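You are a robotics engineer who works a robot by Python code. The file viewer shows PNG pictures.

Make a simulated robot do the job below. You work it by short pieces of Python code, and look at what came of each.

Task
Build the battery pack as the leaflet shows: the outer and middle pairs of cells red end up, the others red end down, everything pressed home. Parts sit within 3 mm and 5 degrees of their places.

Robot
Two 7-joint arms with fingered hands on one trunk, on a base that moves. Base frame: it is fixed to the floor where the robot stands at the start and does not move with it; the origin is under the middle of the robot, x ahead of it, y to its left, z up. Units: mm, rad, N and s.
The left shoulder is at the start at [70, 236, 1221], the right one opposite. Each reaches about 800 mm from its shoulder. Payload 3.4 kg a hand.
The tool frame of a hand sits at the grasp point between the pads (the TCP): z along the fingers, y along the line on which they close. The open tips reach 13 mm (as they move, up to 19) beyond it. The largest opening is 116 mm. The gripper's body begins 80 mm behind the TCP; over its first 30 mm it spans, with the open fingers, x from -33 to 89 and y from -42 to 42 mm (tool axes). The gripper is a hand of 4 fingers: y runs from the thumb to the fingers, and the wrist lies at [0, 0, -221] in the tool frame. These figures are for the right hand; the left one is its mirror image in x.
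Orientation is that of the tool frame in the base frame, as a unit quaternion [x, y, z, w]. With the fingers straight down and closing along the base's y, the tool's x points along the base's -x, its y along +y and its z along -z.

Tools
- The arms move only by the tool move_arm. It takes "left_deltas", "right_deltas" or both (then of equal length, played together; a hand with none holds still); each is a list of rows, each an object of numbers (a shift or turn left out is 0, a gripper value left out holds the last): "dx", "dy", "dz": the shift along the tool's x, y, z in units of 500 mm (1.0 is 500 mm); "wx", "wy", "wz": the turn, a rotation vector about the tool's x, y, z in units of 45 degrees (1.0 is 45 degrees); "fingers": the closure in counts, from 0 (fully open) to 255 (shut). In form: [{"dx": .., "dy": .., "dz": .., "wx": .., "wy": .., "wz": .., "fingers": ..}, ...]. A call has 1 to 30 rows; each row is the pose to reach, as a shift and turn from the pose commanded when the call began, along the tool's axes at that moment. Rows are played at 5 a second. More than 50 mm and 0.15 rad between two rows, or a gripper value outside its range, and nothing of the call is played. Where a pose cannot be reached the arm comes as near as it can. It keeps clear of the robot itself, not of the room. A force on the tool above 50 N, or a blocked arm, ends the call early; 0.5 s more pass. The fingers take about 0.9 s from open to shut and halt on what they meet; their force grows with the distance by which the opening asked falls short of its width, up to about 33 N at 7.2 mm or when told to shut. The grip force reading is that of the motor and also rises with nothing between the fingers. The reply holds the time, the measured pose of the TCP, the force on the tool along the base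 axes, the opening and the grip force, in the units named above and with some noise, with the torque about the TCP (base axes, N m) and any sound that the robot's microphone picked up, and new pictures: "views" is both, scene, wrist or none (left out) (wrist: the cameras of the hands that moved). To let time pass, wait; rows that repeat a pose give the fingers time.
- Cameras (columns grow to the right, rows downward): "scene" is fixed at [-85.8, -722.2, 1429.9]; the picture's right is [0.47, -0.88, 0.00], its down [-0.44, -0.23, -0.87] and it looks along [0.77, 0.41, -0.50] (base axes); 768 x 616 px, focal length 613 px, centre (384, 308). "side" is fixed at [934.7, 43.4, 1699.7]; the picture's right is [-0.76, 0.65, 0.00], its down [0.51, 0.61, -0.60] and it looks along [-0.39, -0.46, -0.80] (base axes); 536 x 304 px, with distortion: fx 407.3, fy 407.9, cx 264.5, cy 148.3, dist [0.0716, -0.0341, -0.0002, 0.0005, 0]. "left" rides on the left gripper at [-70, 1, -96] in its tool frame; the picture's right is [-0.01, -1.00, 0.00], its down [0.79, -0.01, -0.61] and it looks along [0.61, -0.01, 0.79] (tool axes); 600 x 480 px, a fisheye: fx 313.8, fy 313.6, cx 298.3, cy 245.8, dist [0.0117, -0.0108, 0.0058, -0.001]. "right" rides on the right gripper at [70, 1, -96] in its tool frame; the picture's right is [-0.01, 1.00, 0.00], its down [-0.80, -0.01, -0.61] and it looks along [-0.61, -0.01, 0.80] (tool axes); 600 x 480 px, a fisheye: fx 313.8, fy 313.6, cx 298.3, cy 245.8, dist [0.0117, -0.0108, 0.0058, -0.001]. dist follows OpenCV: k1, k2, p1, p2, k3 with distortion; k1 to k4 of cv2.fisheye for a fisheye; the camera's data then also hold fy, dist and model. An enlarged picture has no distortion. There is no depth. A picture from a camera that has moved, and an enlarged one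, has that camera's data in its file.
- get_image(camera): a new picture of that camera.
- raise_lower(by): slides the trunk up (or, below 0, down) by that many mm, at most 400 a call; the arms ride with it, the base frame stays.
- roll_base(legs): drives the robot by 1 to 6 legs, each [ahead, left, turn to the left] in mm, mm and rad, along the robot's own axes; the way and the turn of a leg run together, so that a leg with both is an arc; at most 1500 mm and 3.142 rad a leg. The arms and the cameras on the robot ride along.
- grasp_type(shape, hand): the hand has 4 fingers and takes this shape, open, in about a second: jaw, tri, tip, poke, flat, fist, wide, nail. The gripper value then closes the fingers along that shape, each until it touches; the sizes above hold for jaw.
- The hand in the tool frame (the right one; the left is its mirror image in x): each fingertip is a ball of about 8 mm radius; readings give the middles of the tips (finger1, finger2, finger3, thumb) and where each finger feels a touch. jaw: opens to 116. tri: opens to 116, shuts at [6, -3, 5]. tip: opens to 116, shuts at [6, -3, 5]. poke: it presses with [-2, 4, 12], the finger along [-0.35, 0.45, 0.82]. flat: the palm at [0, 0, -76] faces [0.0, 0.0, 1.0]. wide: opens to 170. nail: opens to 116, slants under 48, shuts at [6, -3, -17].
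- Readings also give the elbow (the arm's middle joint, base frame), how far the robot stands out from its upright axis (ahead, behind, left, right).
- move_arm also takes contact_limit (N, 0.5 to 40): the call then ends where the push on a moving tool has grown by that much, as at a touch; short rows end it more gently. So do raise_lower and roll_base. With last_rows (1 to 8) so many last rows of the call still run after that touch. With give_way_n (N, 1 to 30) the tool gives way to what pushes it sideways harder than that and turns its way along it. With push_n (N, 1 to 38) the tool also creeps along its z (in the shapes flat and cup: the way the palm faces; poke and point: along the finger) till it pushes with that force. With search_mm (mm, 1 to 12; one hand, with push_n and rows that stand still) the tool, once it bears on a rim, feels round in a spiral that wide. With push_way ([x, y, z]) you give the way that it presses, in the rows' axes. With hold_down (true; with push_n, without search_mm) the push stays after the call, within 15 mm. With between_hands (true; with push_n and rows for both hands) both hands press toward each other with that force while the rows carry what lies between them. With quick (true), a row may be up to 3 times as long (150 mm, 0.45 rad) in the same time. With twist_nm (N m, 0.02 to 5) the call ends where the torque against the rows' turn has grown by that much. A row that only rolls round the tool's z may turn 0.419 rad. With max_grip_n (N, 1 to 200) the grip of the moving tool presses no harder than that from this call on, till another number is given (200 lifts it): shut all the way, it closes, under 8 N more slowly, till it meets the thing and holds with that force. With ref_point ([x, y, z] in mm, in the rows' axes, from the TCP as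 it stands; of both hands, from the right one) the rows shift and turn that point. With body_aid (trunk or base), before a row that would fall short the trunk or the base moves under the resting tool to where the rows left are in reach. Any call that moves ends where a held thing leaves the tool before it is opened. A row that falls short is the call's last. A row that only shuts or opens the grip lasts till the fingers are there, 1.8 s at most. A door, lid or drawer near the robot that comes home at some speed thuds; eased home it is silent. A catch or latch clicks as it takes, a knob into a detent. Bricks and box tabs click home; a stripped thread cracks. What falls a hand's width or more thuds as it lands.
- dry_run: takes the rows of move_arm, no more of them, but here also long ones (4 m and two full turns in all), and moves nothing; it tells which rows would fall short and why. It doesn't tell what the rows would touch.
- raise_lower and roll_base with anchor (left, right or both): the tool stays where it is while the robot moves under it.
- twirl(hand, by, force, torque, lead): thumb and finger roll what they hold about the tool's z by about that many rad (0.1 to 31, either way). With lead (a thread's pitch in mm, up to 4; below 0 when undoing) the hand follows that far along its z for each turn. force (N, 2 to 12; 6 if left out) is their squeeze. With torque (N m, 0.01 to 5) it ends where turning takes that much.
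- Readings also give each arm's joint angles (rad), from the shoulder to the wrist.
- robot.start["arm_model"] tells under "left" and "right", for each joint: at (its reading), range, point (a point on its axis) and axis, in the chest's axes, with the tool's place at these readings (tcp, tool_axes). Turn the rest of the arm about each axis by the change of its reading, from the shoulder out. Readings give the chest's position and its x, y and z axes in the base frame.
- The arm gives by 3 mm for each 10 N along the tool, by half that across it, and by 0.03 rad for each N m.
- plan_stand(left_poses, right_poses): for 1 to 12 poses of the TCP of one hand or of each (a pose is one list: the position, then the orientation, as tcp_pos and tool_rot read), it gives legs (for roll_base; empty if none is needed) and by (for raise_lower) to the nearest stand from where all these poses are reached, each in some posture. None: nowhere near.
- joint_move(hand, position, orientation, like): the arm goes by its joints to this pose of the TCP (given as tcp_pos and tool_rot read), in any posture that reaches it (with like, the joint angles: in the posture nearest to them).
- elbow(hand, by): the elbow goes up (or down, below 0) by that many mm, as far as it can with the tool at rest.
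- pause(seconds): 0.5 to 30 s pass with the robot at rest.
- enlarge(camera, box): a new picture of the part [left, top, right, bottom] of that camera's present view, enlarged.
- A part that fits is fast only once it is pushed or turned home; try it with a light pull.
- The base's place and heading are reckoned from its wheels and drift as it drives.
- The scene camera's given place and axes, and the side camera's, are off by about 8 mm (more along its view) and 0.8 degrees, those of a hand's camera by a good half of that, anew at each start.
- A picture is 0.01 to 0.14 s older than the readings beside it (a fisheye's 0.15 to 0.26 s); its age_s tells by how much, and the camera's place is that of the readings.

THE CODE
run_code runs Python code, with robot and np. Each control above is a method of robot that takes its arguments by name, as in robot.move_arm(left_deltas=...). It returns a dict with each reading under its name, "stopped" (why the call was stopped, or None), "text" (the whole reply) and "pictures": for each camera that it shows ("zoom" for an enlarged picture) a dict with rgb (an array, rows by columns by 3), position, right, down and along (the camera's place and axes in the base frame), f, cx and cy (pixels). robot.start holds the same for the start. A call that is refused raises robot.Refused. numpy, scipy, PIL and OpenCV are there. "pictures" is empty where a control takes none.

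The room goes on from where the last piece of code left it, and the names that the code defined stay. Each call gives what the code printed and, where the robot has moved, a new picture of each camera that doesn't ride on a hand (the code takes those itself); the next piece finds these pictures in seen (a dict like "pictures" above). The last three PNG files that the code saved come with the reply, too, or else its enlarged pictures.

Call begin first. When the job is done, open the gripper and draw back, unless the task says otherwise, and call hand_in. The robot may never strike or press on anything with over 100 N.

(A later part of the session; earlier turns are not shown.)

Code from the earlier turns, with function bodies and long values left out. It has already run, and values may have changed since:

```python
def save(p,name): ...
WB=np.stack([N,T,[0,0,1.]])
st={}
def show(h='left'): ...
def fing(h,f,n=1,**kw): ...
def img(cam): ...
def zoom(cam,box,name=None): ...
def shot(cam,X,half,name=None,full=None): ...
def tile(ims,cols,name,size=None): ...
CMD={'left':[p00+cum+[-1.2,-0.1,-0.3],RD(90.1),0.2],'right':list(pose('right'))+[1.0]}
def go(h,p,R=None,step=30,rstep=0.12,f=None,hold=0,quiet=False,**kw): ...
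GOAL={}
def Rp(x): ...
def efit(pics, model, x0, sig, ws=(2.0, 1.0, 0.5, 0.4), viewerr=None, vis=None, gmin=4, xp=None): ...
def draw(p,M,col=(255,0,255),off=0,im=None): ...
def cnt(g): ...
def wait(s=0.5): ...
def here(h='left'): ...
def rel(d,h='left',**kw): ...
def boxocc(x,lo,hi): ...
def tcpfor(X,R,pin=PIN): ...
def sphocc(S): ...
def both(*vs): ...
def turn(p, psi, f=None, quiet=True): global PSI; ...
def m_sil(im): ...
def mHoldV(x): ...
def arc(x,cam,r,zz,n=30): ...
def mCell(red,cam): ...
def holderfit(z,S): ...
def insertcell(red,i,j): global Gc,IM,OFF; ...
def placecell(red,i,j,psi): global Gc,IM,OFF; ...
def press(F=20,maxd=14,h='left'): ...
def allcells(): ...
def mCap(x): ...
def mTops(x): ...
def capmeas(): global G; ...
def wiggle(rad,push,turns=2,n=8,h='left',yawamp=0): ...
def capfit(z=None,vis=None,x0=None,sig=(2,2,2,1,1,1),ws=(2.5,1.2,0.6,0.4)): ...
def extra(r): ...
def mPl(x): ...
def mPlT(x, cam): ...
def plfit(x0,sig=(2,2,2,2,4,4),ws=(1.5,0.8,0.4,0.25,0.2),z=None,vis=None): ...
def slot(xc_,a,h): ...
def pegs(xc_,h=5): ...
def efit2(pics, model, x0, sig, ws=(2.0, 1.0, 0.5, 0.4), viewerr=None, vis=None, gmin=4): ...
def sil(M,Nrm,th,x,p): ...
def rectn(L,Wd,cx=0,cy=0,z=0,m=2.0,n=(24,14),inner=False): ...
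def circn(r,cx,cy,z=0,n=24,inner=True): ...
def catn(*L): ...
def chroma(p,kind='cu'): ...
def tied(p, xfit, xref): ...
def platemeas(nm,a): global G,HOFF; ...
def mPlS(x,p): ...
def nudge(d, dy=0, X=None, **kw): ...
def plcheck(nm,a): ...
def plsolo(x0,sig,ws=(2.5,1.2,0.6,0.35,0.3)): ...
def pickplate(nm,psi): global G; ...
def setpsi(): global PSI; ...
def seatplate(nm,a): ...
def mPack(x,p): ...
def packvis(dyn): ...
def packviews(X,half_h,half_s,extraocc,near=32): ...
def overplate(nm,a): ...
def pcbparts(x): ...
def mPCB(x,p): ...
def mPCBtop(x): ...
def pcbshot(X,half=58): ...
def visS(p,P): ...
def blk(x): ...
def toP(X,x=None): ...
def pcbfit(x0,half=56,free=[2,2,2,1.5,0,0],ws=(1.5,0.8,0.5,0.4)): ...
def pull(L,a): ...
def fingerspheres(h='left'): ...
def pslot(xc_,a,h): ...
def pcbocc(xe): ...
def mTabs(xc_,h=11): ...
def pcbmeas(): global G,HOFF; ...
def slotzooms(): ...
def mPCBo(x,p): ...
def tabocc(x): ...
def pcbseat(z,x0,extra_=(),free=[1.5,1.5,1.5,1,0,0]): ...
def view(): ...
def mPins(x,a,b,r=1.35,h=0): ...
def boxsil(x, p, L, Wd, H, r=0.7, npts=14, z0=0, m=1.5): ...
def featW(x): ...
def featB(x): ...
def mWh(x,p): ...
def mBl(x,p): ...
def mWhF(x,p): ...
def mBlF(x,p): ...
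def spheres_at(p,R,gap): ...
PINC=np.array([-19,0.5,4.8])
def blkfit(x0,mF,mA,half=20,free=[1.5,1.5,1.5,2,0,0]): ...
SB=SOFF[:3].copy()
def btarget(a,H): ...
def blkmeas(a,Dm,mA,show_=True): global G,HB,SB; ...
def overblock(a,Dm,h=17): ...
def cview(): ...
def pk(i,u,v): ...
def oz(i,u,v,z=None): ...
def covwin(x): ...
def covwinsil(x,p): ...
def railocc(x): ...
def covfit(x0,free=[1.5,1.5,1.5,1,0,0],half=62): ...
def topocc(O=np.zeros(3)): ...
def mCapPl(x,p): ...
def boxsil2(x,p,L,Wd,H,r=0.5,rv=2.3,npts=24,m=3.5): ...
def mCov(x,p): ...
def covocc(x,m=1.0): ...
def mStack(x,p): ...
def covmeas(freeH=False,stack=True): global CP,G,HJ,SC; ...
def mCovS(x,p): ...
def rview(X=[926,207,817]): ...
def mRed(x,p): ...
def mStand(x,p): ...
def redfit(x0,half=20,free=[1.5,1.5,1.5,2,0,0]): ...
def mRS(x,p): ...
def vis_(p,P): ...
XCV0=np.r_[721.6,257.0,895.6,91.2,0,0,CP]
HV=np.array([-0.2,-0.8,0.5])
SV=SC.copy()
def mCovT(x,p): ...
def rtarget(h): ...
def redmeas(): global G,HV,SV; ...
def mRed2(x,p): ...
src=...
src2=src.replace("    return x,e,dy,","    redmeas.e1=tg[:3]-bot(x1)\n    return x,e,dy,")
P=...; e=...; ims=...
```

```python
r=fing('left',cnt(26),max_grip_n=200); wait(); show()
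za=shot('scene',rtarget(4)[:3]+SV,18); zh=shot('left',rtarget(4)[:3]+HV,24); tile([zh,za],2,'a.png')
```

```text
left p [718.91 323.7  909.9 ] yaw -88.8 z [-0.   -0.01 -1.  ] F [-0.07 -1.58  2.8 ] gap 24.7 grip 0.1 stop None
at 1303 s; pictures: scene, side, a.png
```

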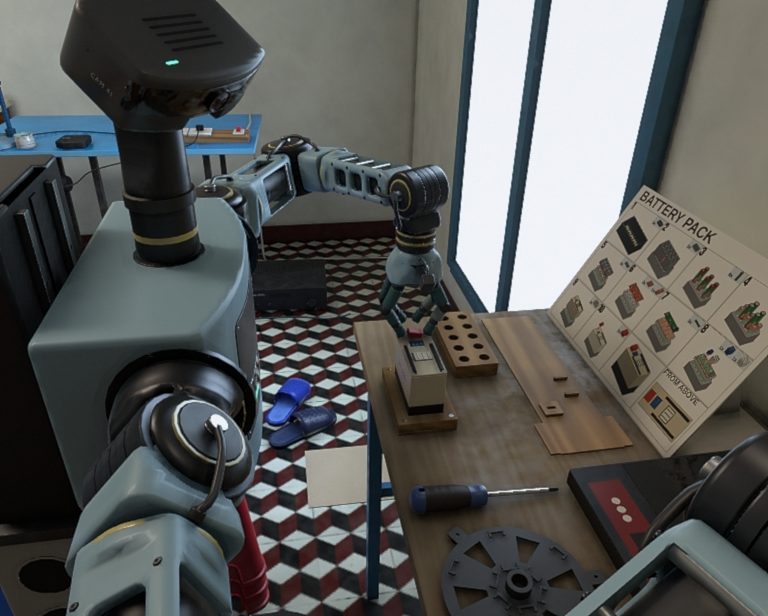

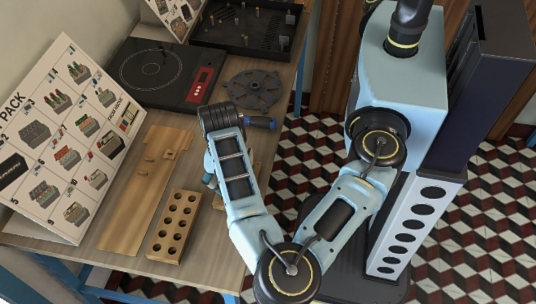

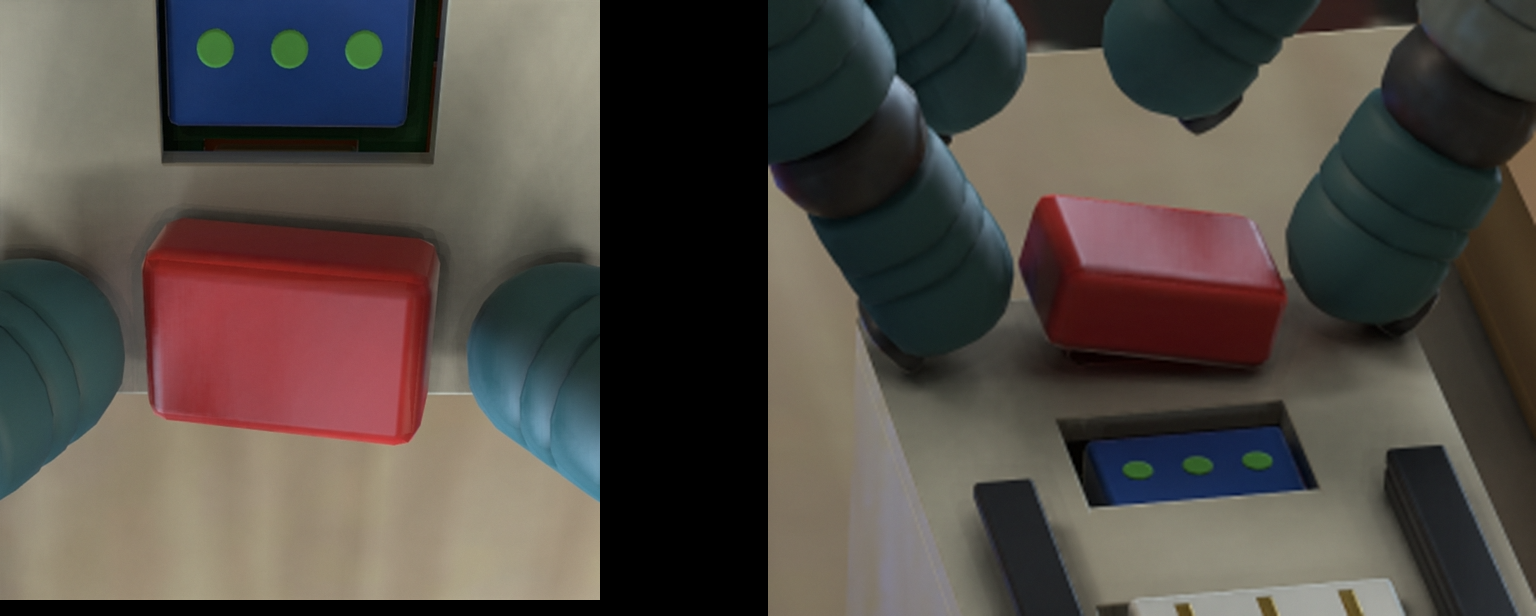

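```python
def redseat(x0,free=[1.5,1.5,1.5,3,4,5],ws=(2.0,1.2,0.7,0.45,0.3)):
    global HV,SV
    f=img('left'); S=fingerspheres(); Xm=XCV0[:3]+Rp(XCV0)@[36,0,3]
    zc=shot('left',Xm+HV,33,full=f); zs=shot('scene',Xm+SV,30); out=[]
    for p,O,ms in((zc,HV,True),(zs,SV,False)):
        xo=x0.copy(); xo[:3]+=O; p['S']=[(c+O-HV,r) for c,r in S]; best=None
        for d in([(0,0),(0.7,0),(-0.7,0),(0,0.7),(0,-0.7)] if ms else [(0,0)]):
            x1=XCV0.copy(); x1[:3]+=O+[d[0],d[1],0]
            v=both(visS,boxocc(xo[:6],[-12.8,-8.9,-14],[12.8,8.9,1.2]),*railocc(x1))
            x=efit2([p],mCovT,x1,[1.5,1.5,1.0,0.5 if ms else 0,0,0]+[0]*13,ws=(1.0,0.6,0.4,0.25),vis=v,gmin=4); sc=efit.q[0][0]*(0.5+efit.q[1])
            if best is None or sc>best[0]: best=(sc,x,efit.q)
        out.append(best)
    xh,xs=out[0][1],out[1][1]; HV=xh[:3]-XCV0[:3]; SV=xs[:3]-XCV0[:3]
    zh=tied(zc,xh,XCV0); zs=tied(zs,xs,XCV0); v=sphocc([(c-HV,r) for c,r in S]); ch,cs=chroma(zh,'red'),chroma(zs,'red')
    x=efit2([ch,cs],mRed,x0,list(free)+[0]*6,ws=ws,vis=v,gmin=2)
    tg=rtarget(0); print('pose rel slot',toP(x[:3],tg),'yaw %.2f'%(x[3]-tg[3]),'tilt',x[4:6],efit.q,out[0][2],out[1][2],'HV',HV)
    print('stem corners',[toP(x[:3]+Rp(x)@[a*6.6,b*2.3,-13.3],tg) for a in(-1,1) for b in(-1,1)])
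    return x,[draw(p,mCovT(XCV0,p),(0,0,255),im=draw(p,mRed(x,c),(0,255,255))) for p,c in((zh,ch),(zs,cs))]
DR=np.array([22.8,15.1,9.3,13.2,4.6,4.0])
x0=np.r_[rtarget(11.5),DR]; x0[5]=12; x0[0]+=2
xR,ims=redseat(x0); xR,ims=redseat(xR); tile(ims,2,'a.png',1.2)
print('pinch rel slot',toP(here()+CMD['left'][1]@PINC-HV,rtarget(0)),st['left_fingertips'])
```

```text
pose rel slot [ 1.44 -0.17 12.18] yaw -0.22 tilt [-3.18 11.89] ([68, 59], 0.61) ([93], 0.66) ([103], 0.67) HV [-0.8   1.46 -0.15]
stem corners [array([-7.77, -3.08,  0.67]), array([-7.77,  1.52,  0.44]), array([ 5.15, -3.2 , -2.06]), array([ 5.14,  1.4 , -2.29])]
pose rel slot [ 1.44 -0.17 12.2 ] yaw -0.33 tilt [-3.25 11.89] ([71, 58], 0.64) ([93], 0.66) ([103], 0.69) HV [-0.8   1.46 -0.15]
stem corners [array([-7.77, -3.09,  0.69]), array([-7.77,  1.51,  0.44]), array([ 5.14, -3.23, -2.04]), array([ 5.14,  1.36, -2.28])]
pinch rel slot [-0.1   0.35 10.05] [[-19.2, 22.8, 4.6], [18.7, 12.3, 2.7], [19.2, -12.5, 1.7], [-19.1, -19.5, 4.4]]
at 1303 s; pictures: a.png
```

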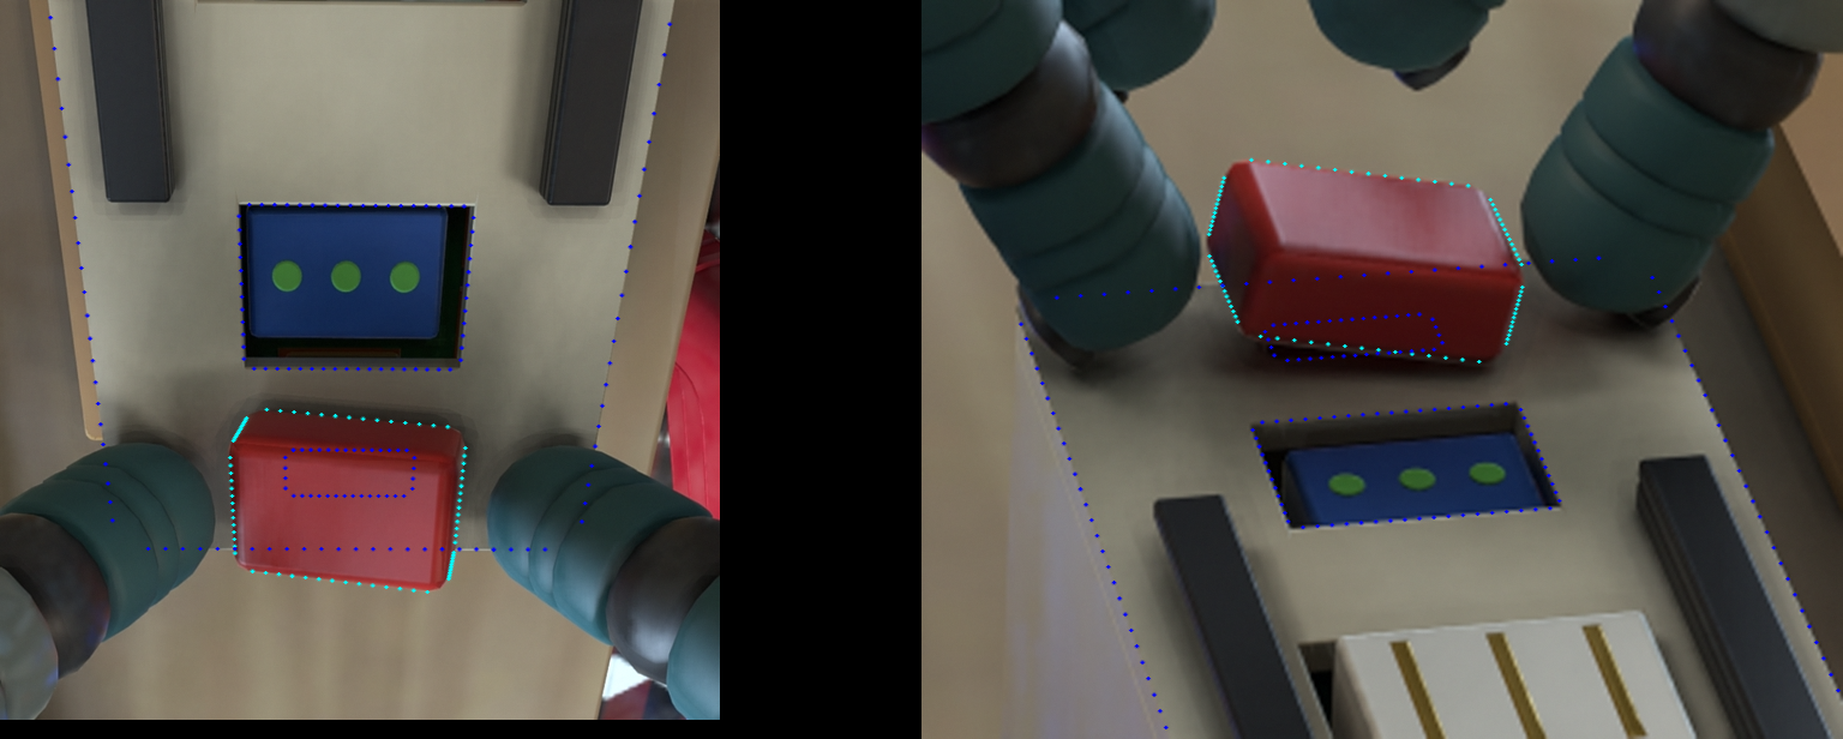

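```python
rel([0,0,2.0],step=2,quiet=True); wait()
z0_=shot('scene',rtarget(4)[:3]+SV,18)
r=rel([4.0,0,0],step=0.8,contact_limit=2.5,quiet=True); wait()
z1_=shot('scene',rtarget(4)[:3]+SV,18)
r=rel([-3.7,0,0],step=1.0,quiet=True); wait()
z2_=shot('scene',rtarget(4)[:3]+SV,18)
tile([z0_,z1_,z2_],3,'a.png',0.75)
```

```text
at 1308 s; pictures: scene, side, a.png
```

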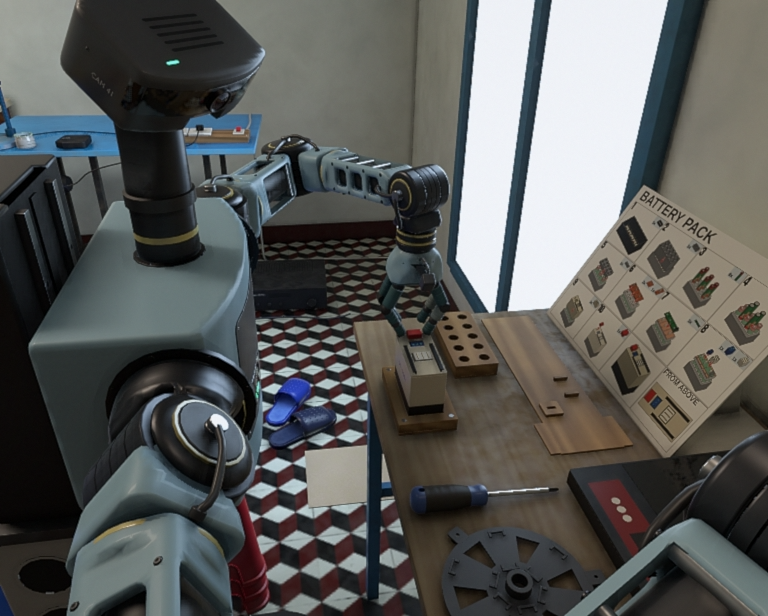

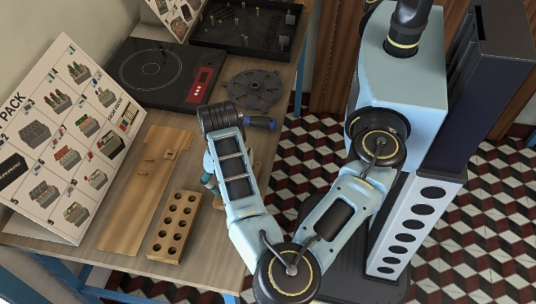

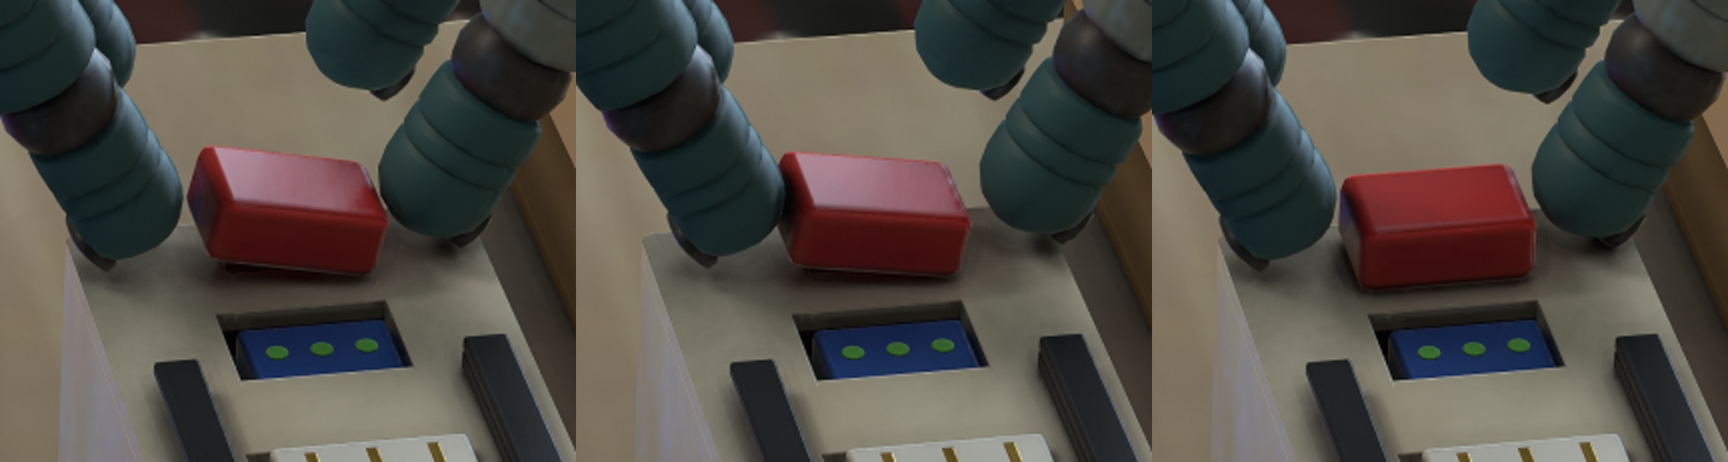

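```python
rel([0,0,18],step=3,quiet=True); wait()
xR,ims=redseat(np.r_[rtarget(9.3),DR])
fing('left',255)
go('left',tcpfor(xR[:3]+HV+[0,0,15],GOAL['left'],PINC),step=3,quiet=True)
press(11,maxd=10)
rel([0,0,12],step=4,f=cnt(60),quiet=True); wait()
xR,ims=redseat(np.r_[rtarget(9.3),DR]); tile(ims,2,'a.png',1.2)
```

```text
pose rel slot [ 0.35 -0.54  9.3 ] yaw 0.61 tilt [2.31 1.01] ([84, 78], 0.69) ([103], 0.69) ([108], 0.62) HV [-1.03  0.88  0.77]
stem corners [array([-6.45, -2.37, -3.98]), array([-6.5 ,  2.23, -3.79]), array([ 6.75, -2.23, -4.19]), array([ 6.7 ,  2.37, -4.  ])]
   >> heard: snap
   >> stopped in row 6 (left hand): the force on the tool changed by as much as was asked; the commanded pose now lies on the row's line, as far along as th
  touch at 919.5 [(np.float64(0.5), 3.6), (np.float64(0.3), 6.3), (np.float64(-1.1), 10.7), (np.float64(-1.4), 14.0)]
pose rel slot [ 0.06 -0.28  9.43] yaw 0.79 tilt [2.35 1.06] ([84, 79], 0.64) ([114], 0.66) ([109], 0.71) HV [-1.3   1.62  0.67]
stem corners [array([-6.74, -2.12, -3.84]), array([-6.81,  2.47, -3.65]), array([ 6.45, -1.93, -4.07]), array([ 6.39,  2.66, -3.88])]
at 1320 s; pictures: scene, side, a.png
```

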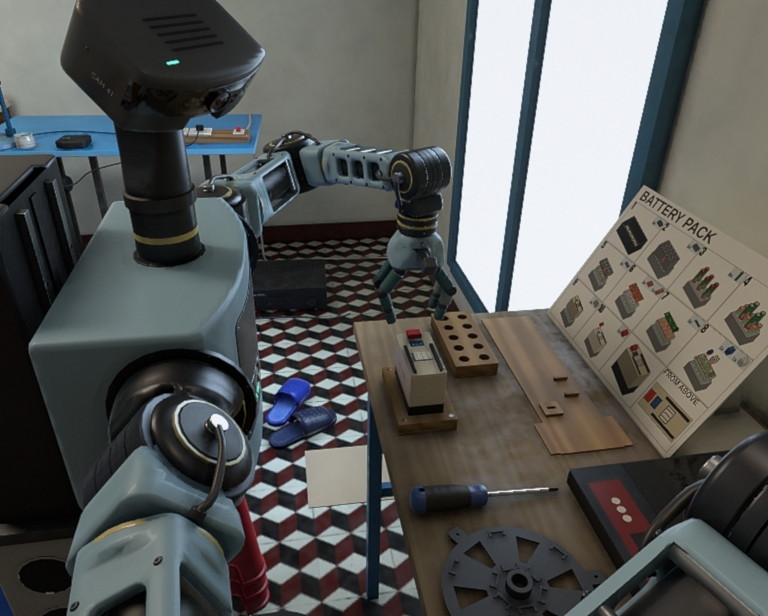

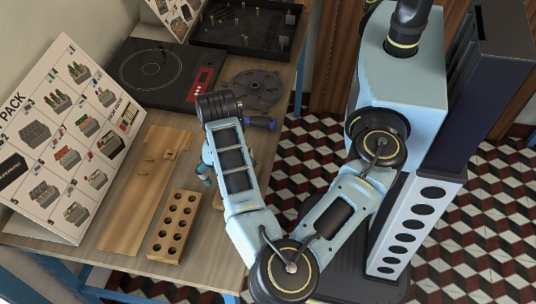

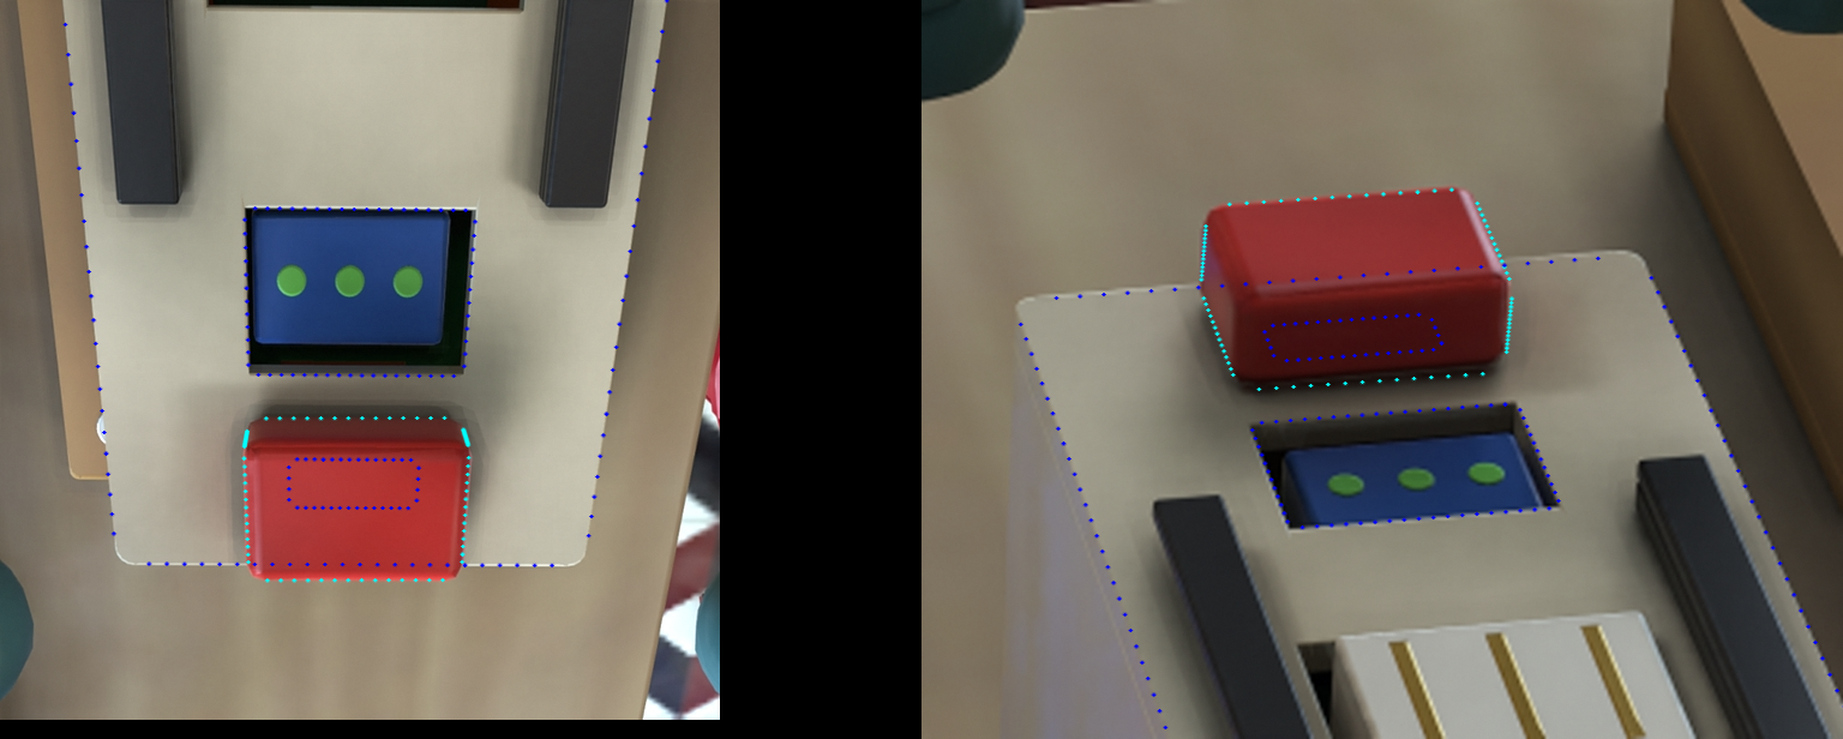

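```python
go('left',[722,300,975],step=15,f=0,quiet=True,max_grip_n=200)
Xc=np.array([721.6,257,865]); FV=[]
turn([722,325,975],-89); wait(); FV.append(shot('left',Xc+[0,0,30],62))
turn([745,257,965],0); wait(); FV.append(shot('left',Xc,70))
turn([722,300,965],91); wait(); FV.append(shot('left',Xc,70))
turn([690,257,965],180); wait(); FV.append(shot('left',Xc,70))
tile(FV,2,'a.png')
turn([720,400,1060],140); wait()
zs=shot('scene',Xc+SB,70); zd=shot('side',Xc,75); zl=zoom('scene',[600,335,720,431])
tile([zs,zl],2,'b.png'); save(zd,'c.png'); show('left'); show('right'); print(st['text'].split('\n')[-3:])
```

```text
left p [ 720.59  401.97 1059.2 ] yaw 140.0 z [-0. -0. -1.] F [-0.05  1.42  0.9 ] gap 115.9 grip 0.1 stop None
right p [ 739.09 -355.23  996.7 ] yaw 0.6 z [-0.  0. -1.] F [ 0.16 -0.12 -0.2 ] gap 116.1 grip 0.1 stop None
['chest position: [286.3, -239.6, 1091.9]', 'chest axes: [[0.617, -0.7869, -0.0017], [0.7869, 0.617, 0.0003], [0.0008, -0.0016, 1.0]]', 'stops so far: 1, the hardest at 67 N']
at 1335 s; pictures: scene, side, a.png, b.png, c.png
```

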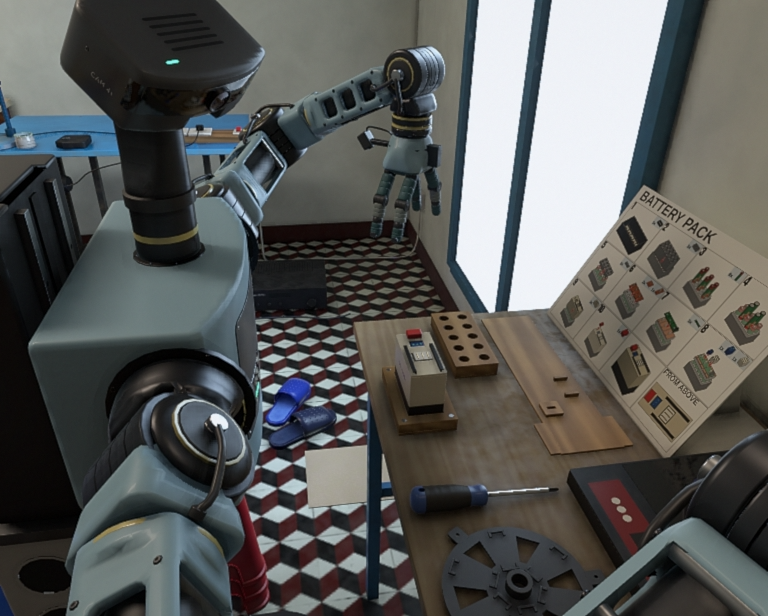

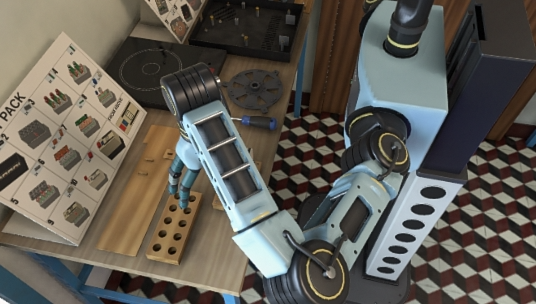

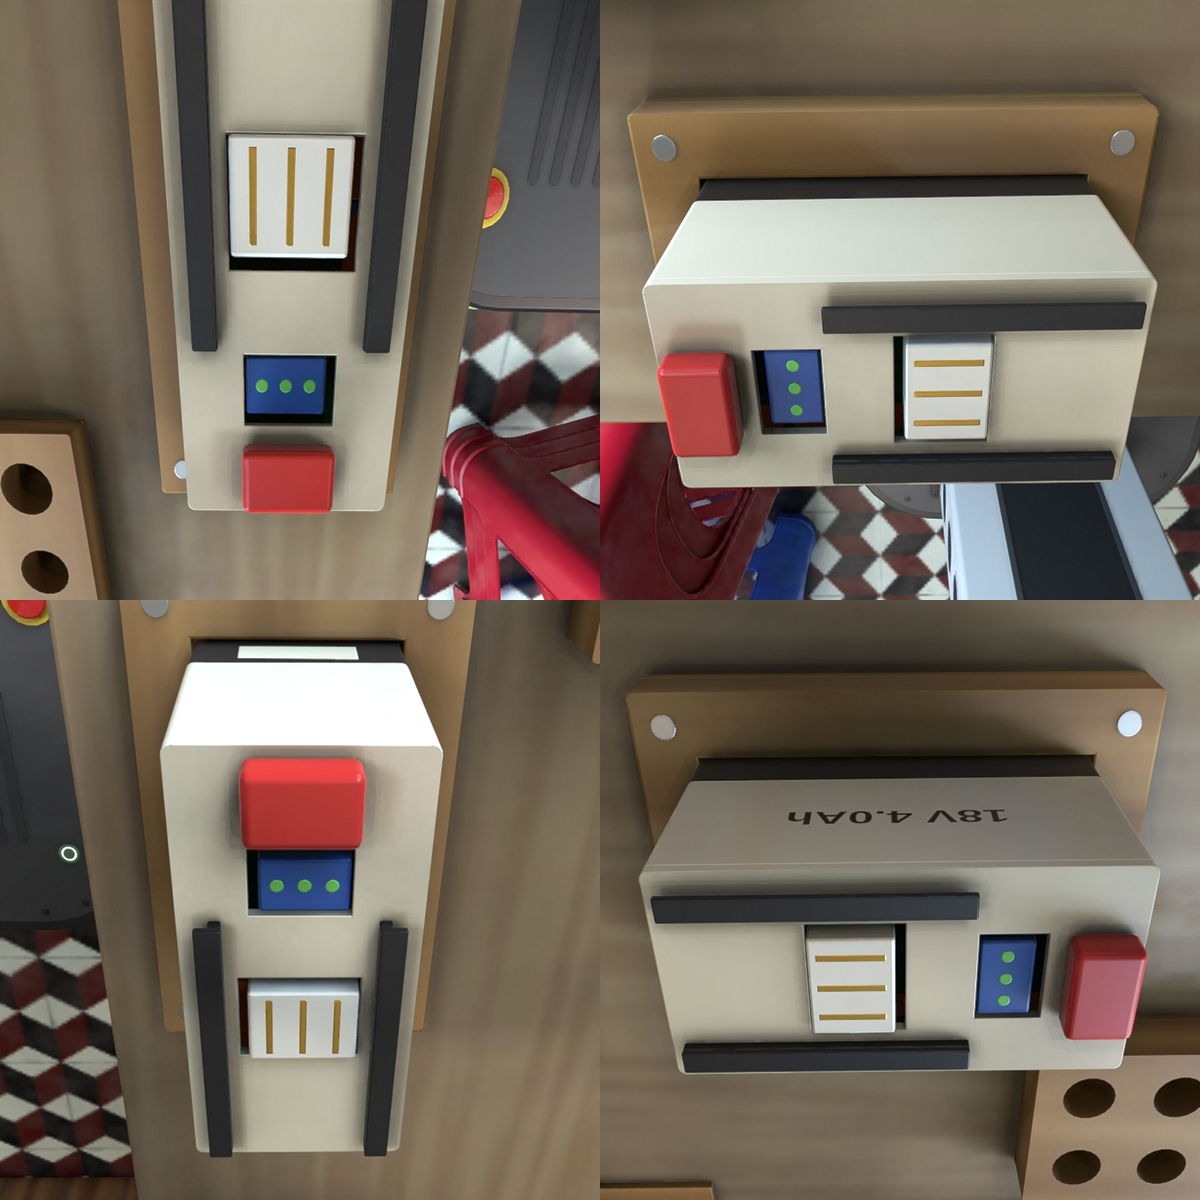

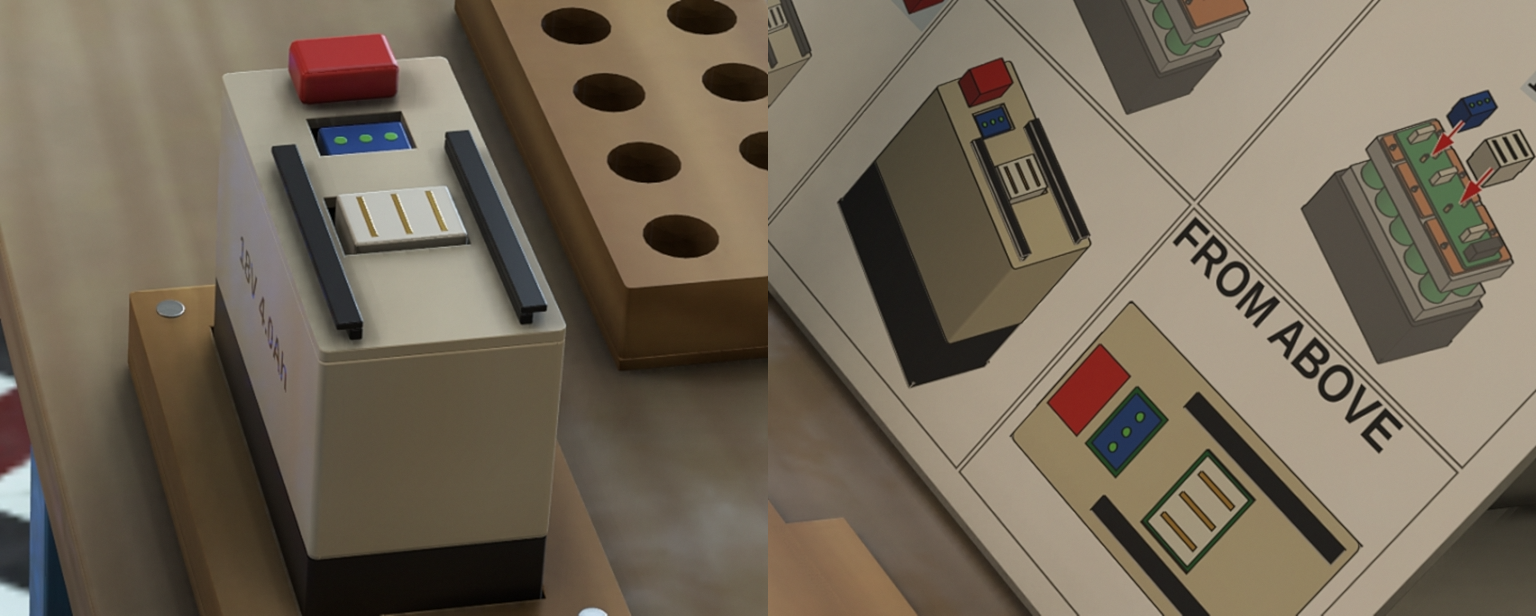

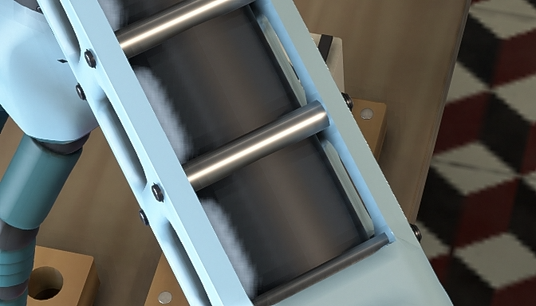

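Request:
hand_in()

```text
Handed in.
```

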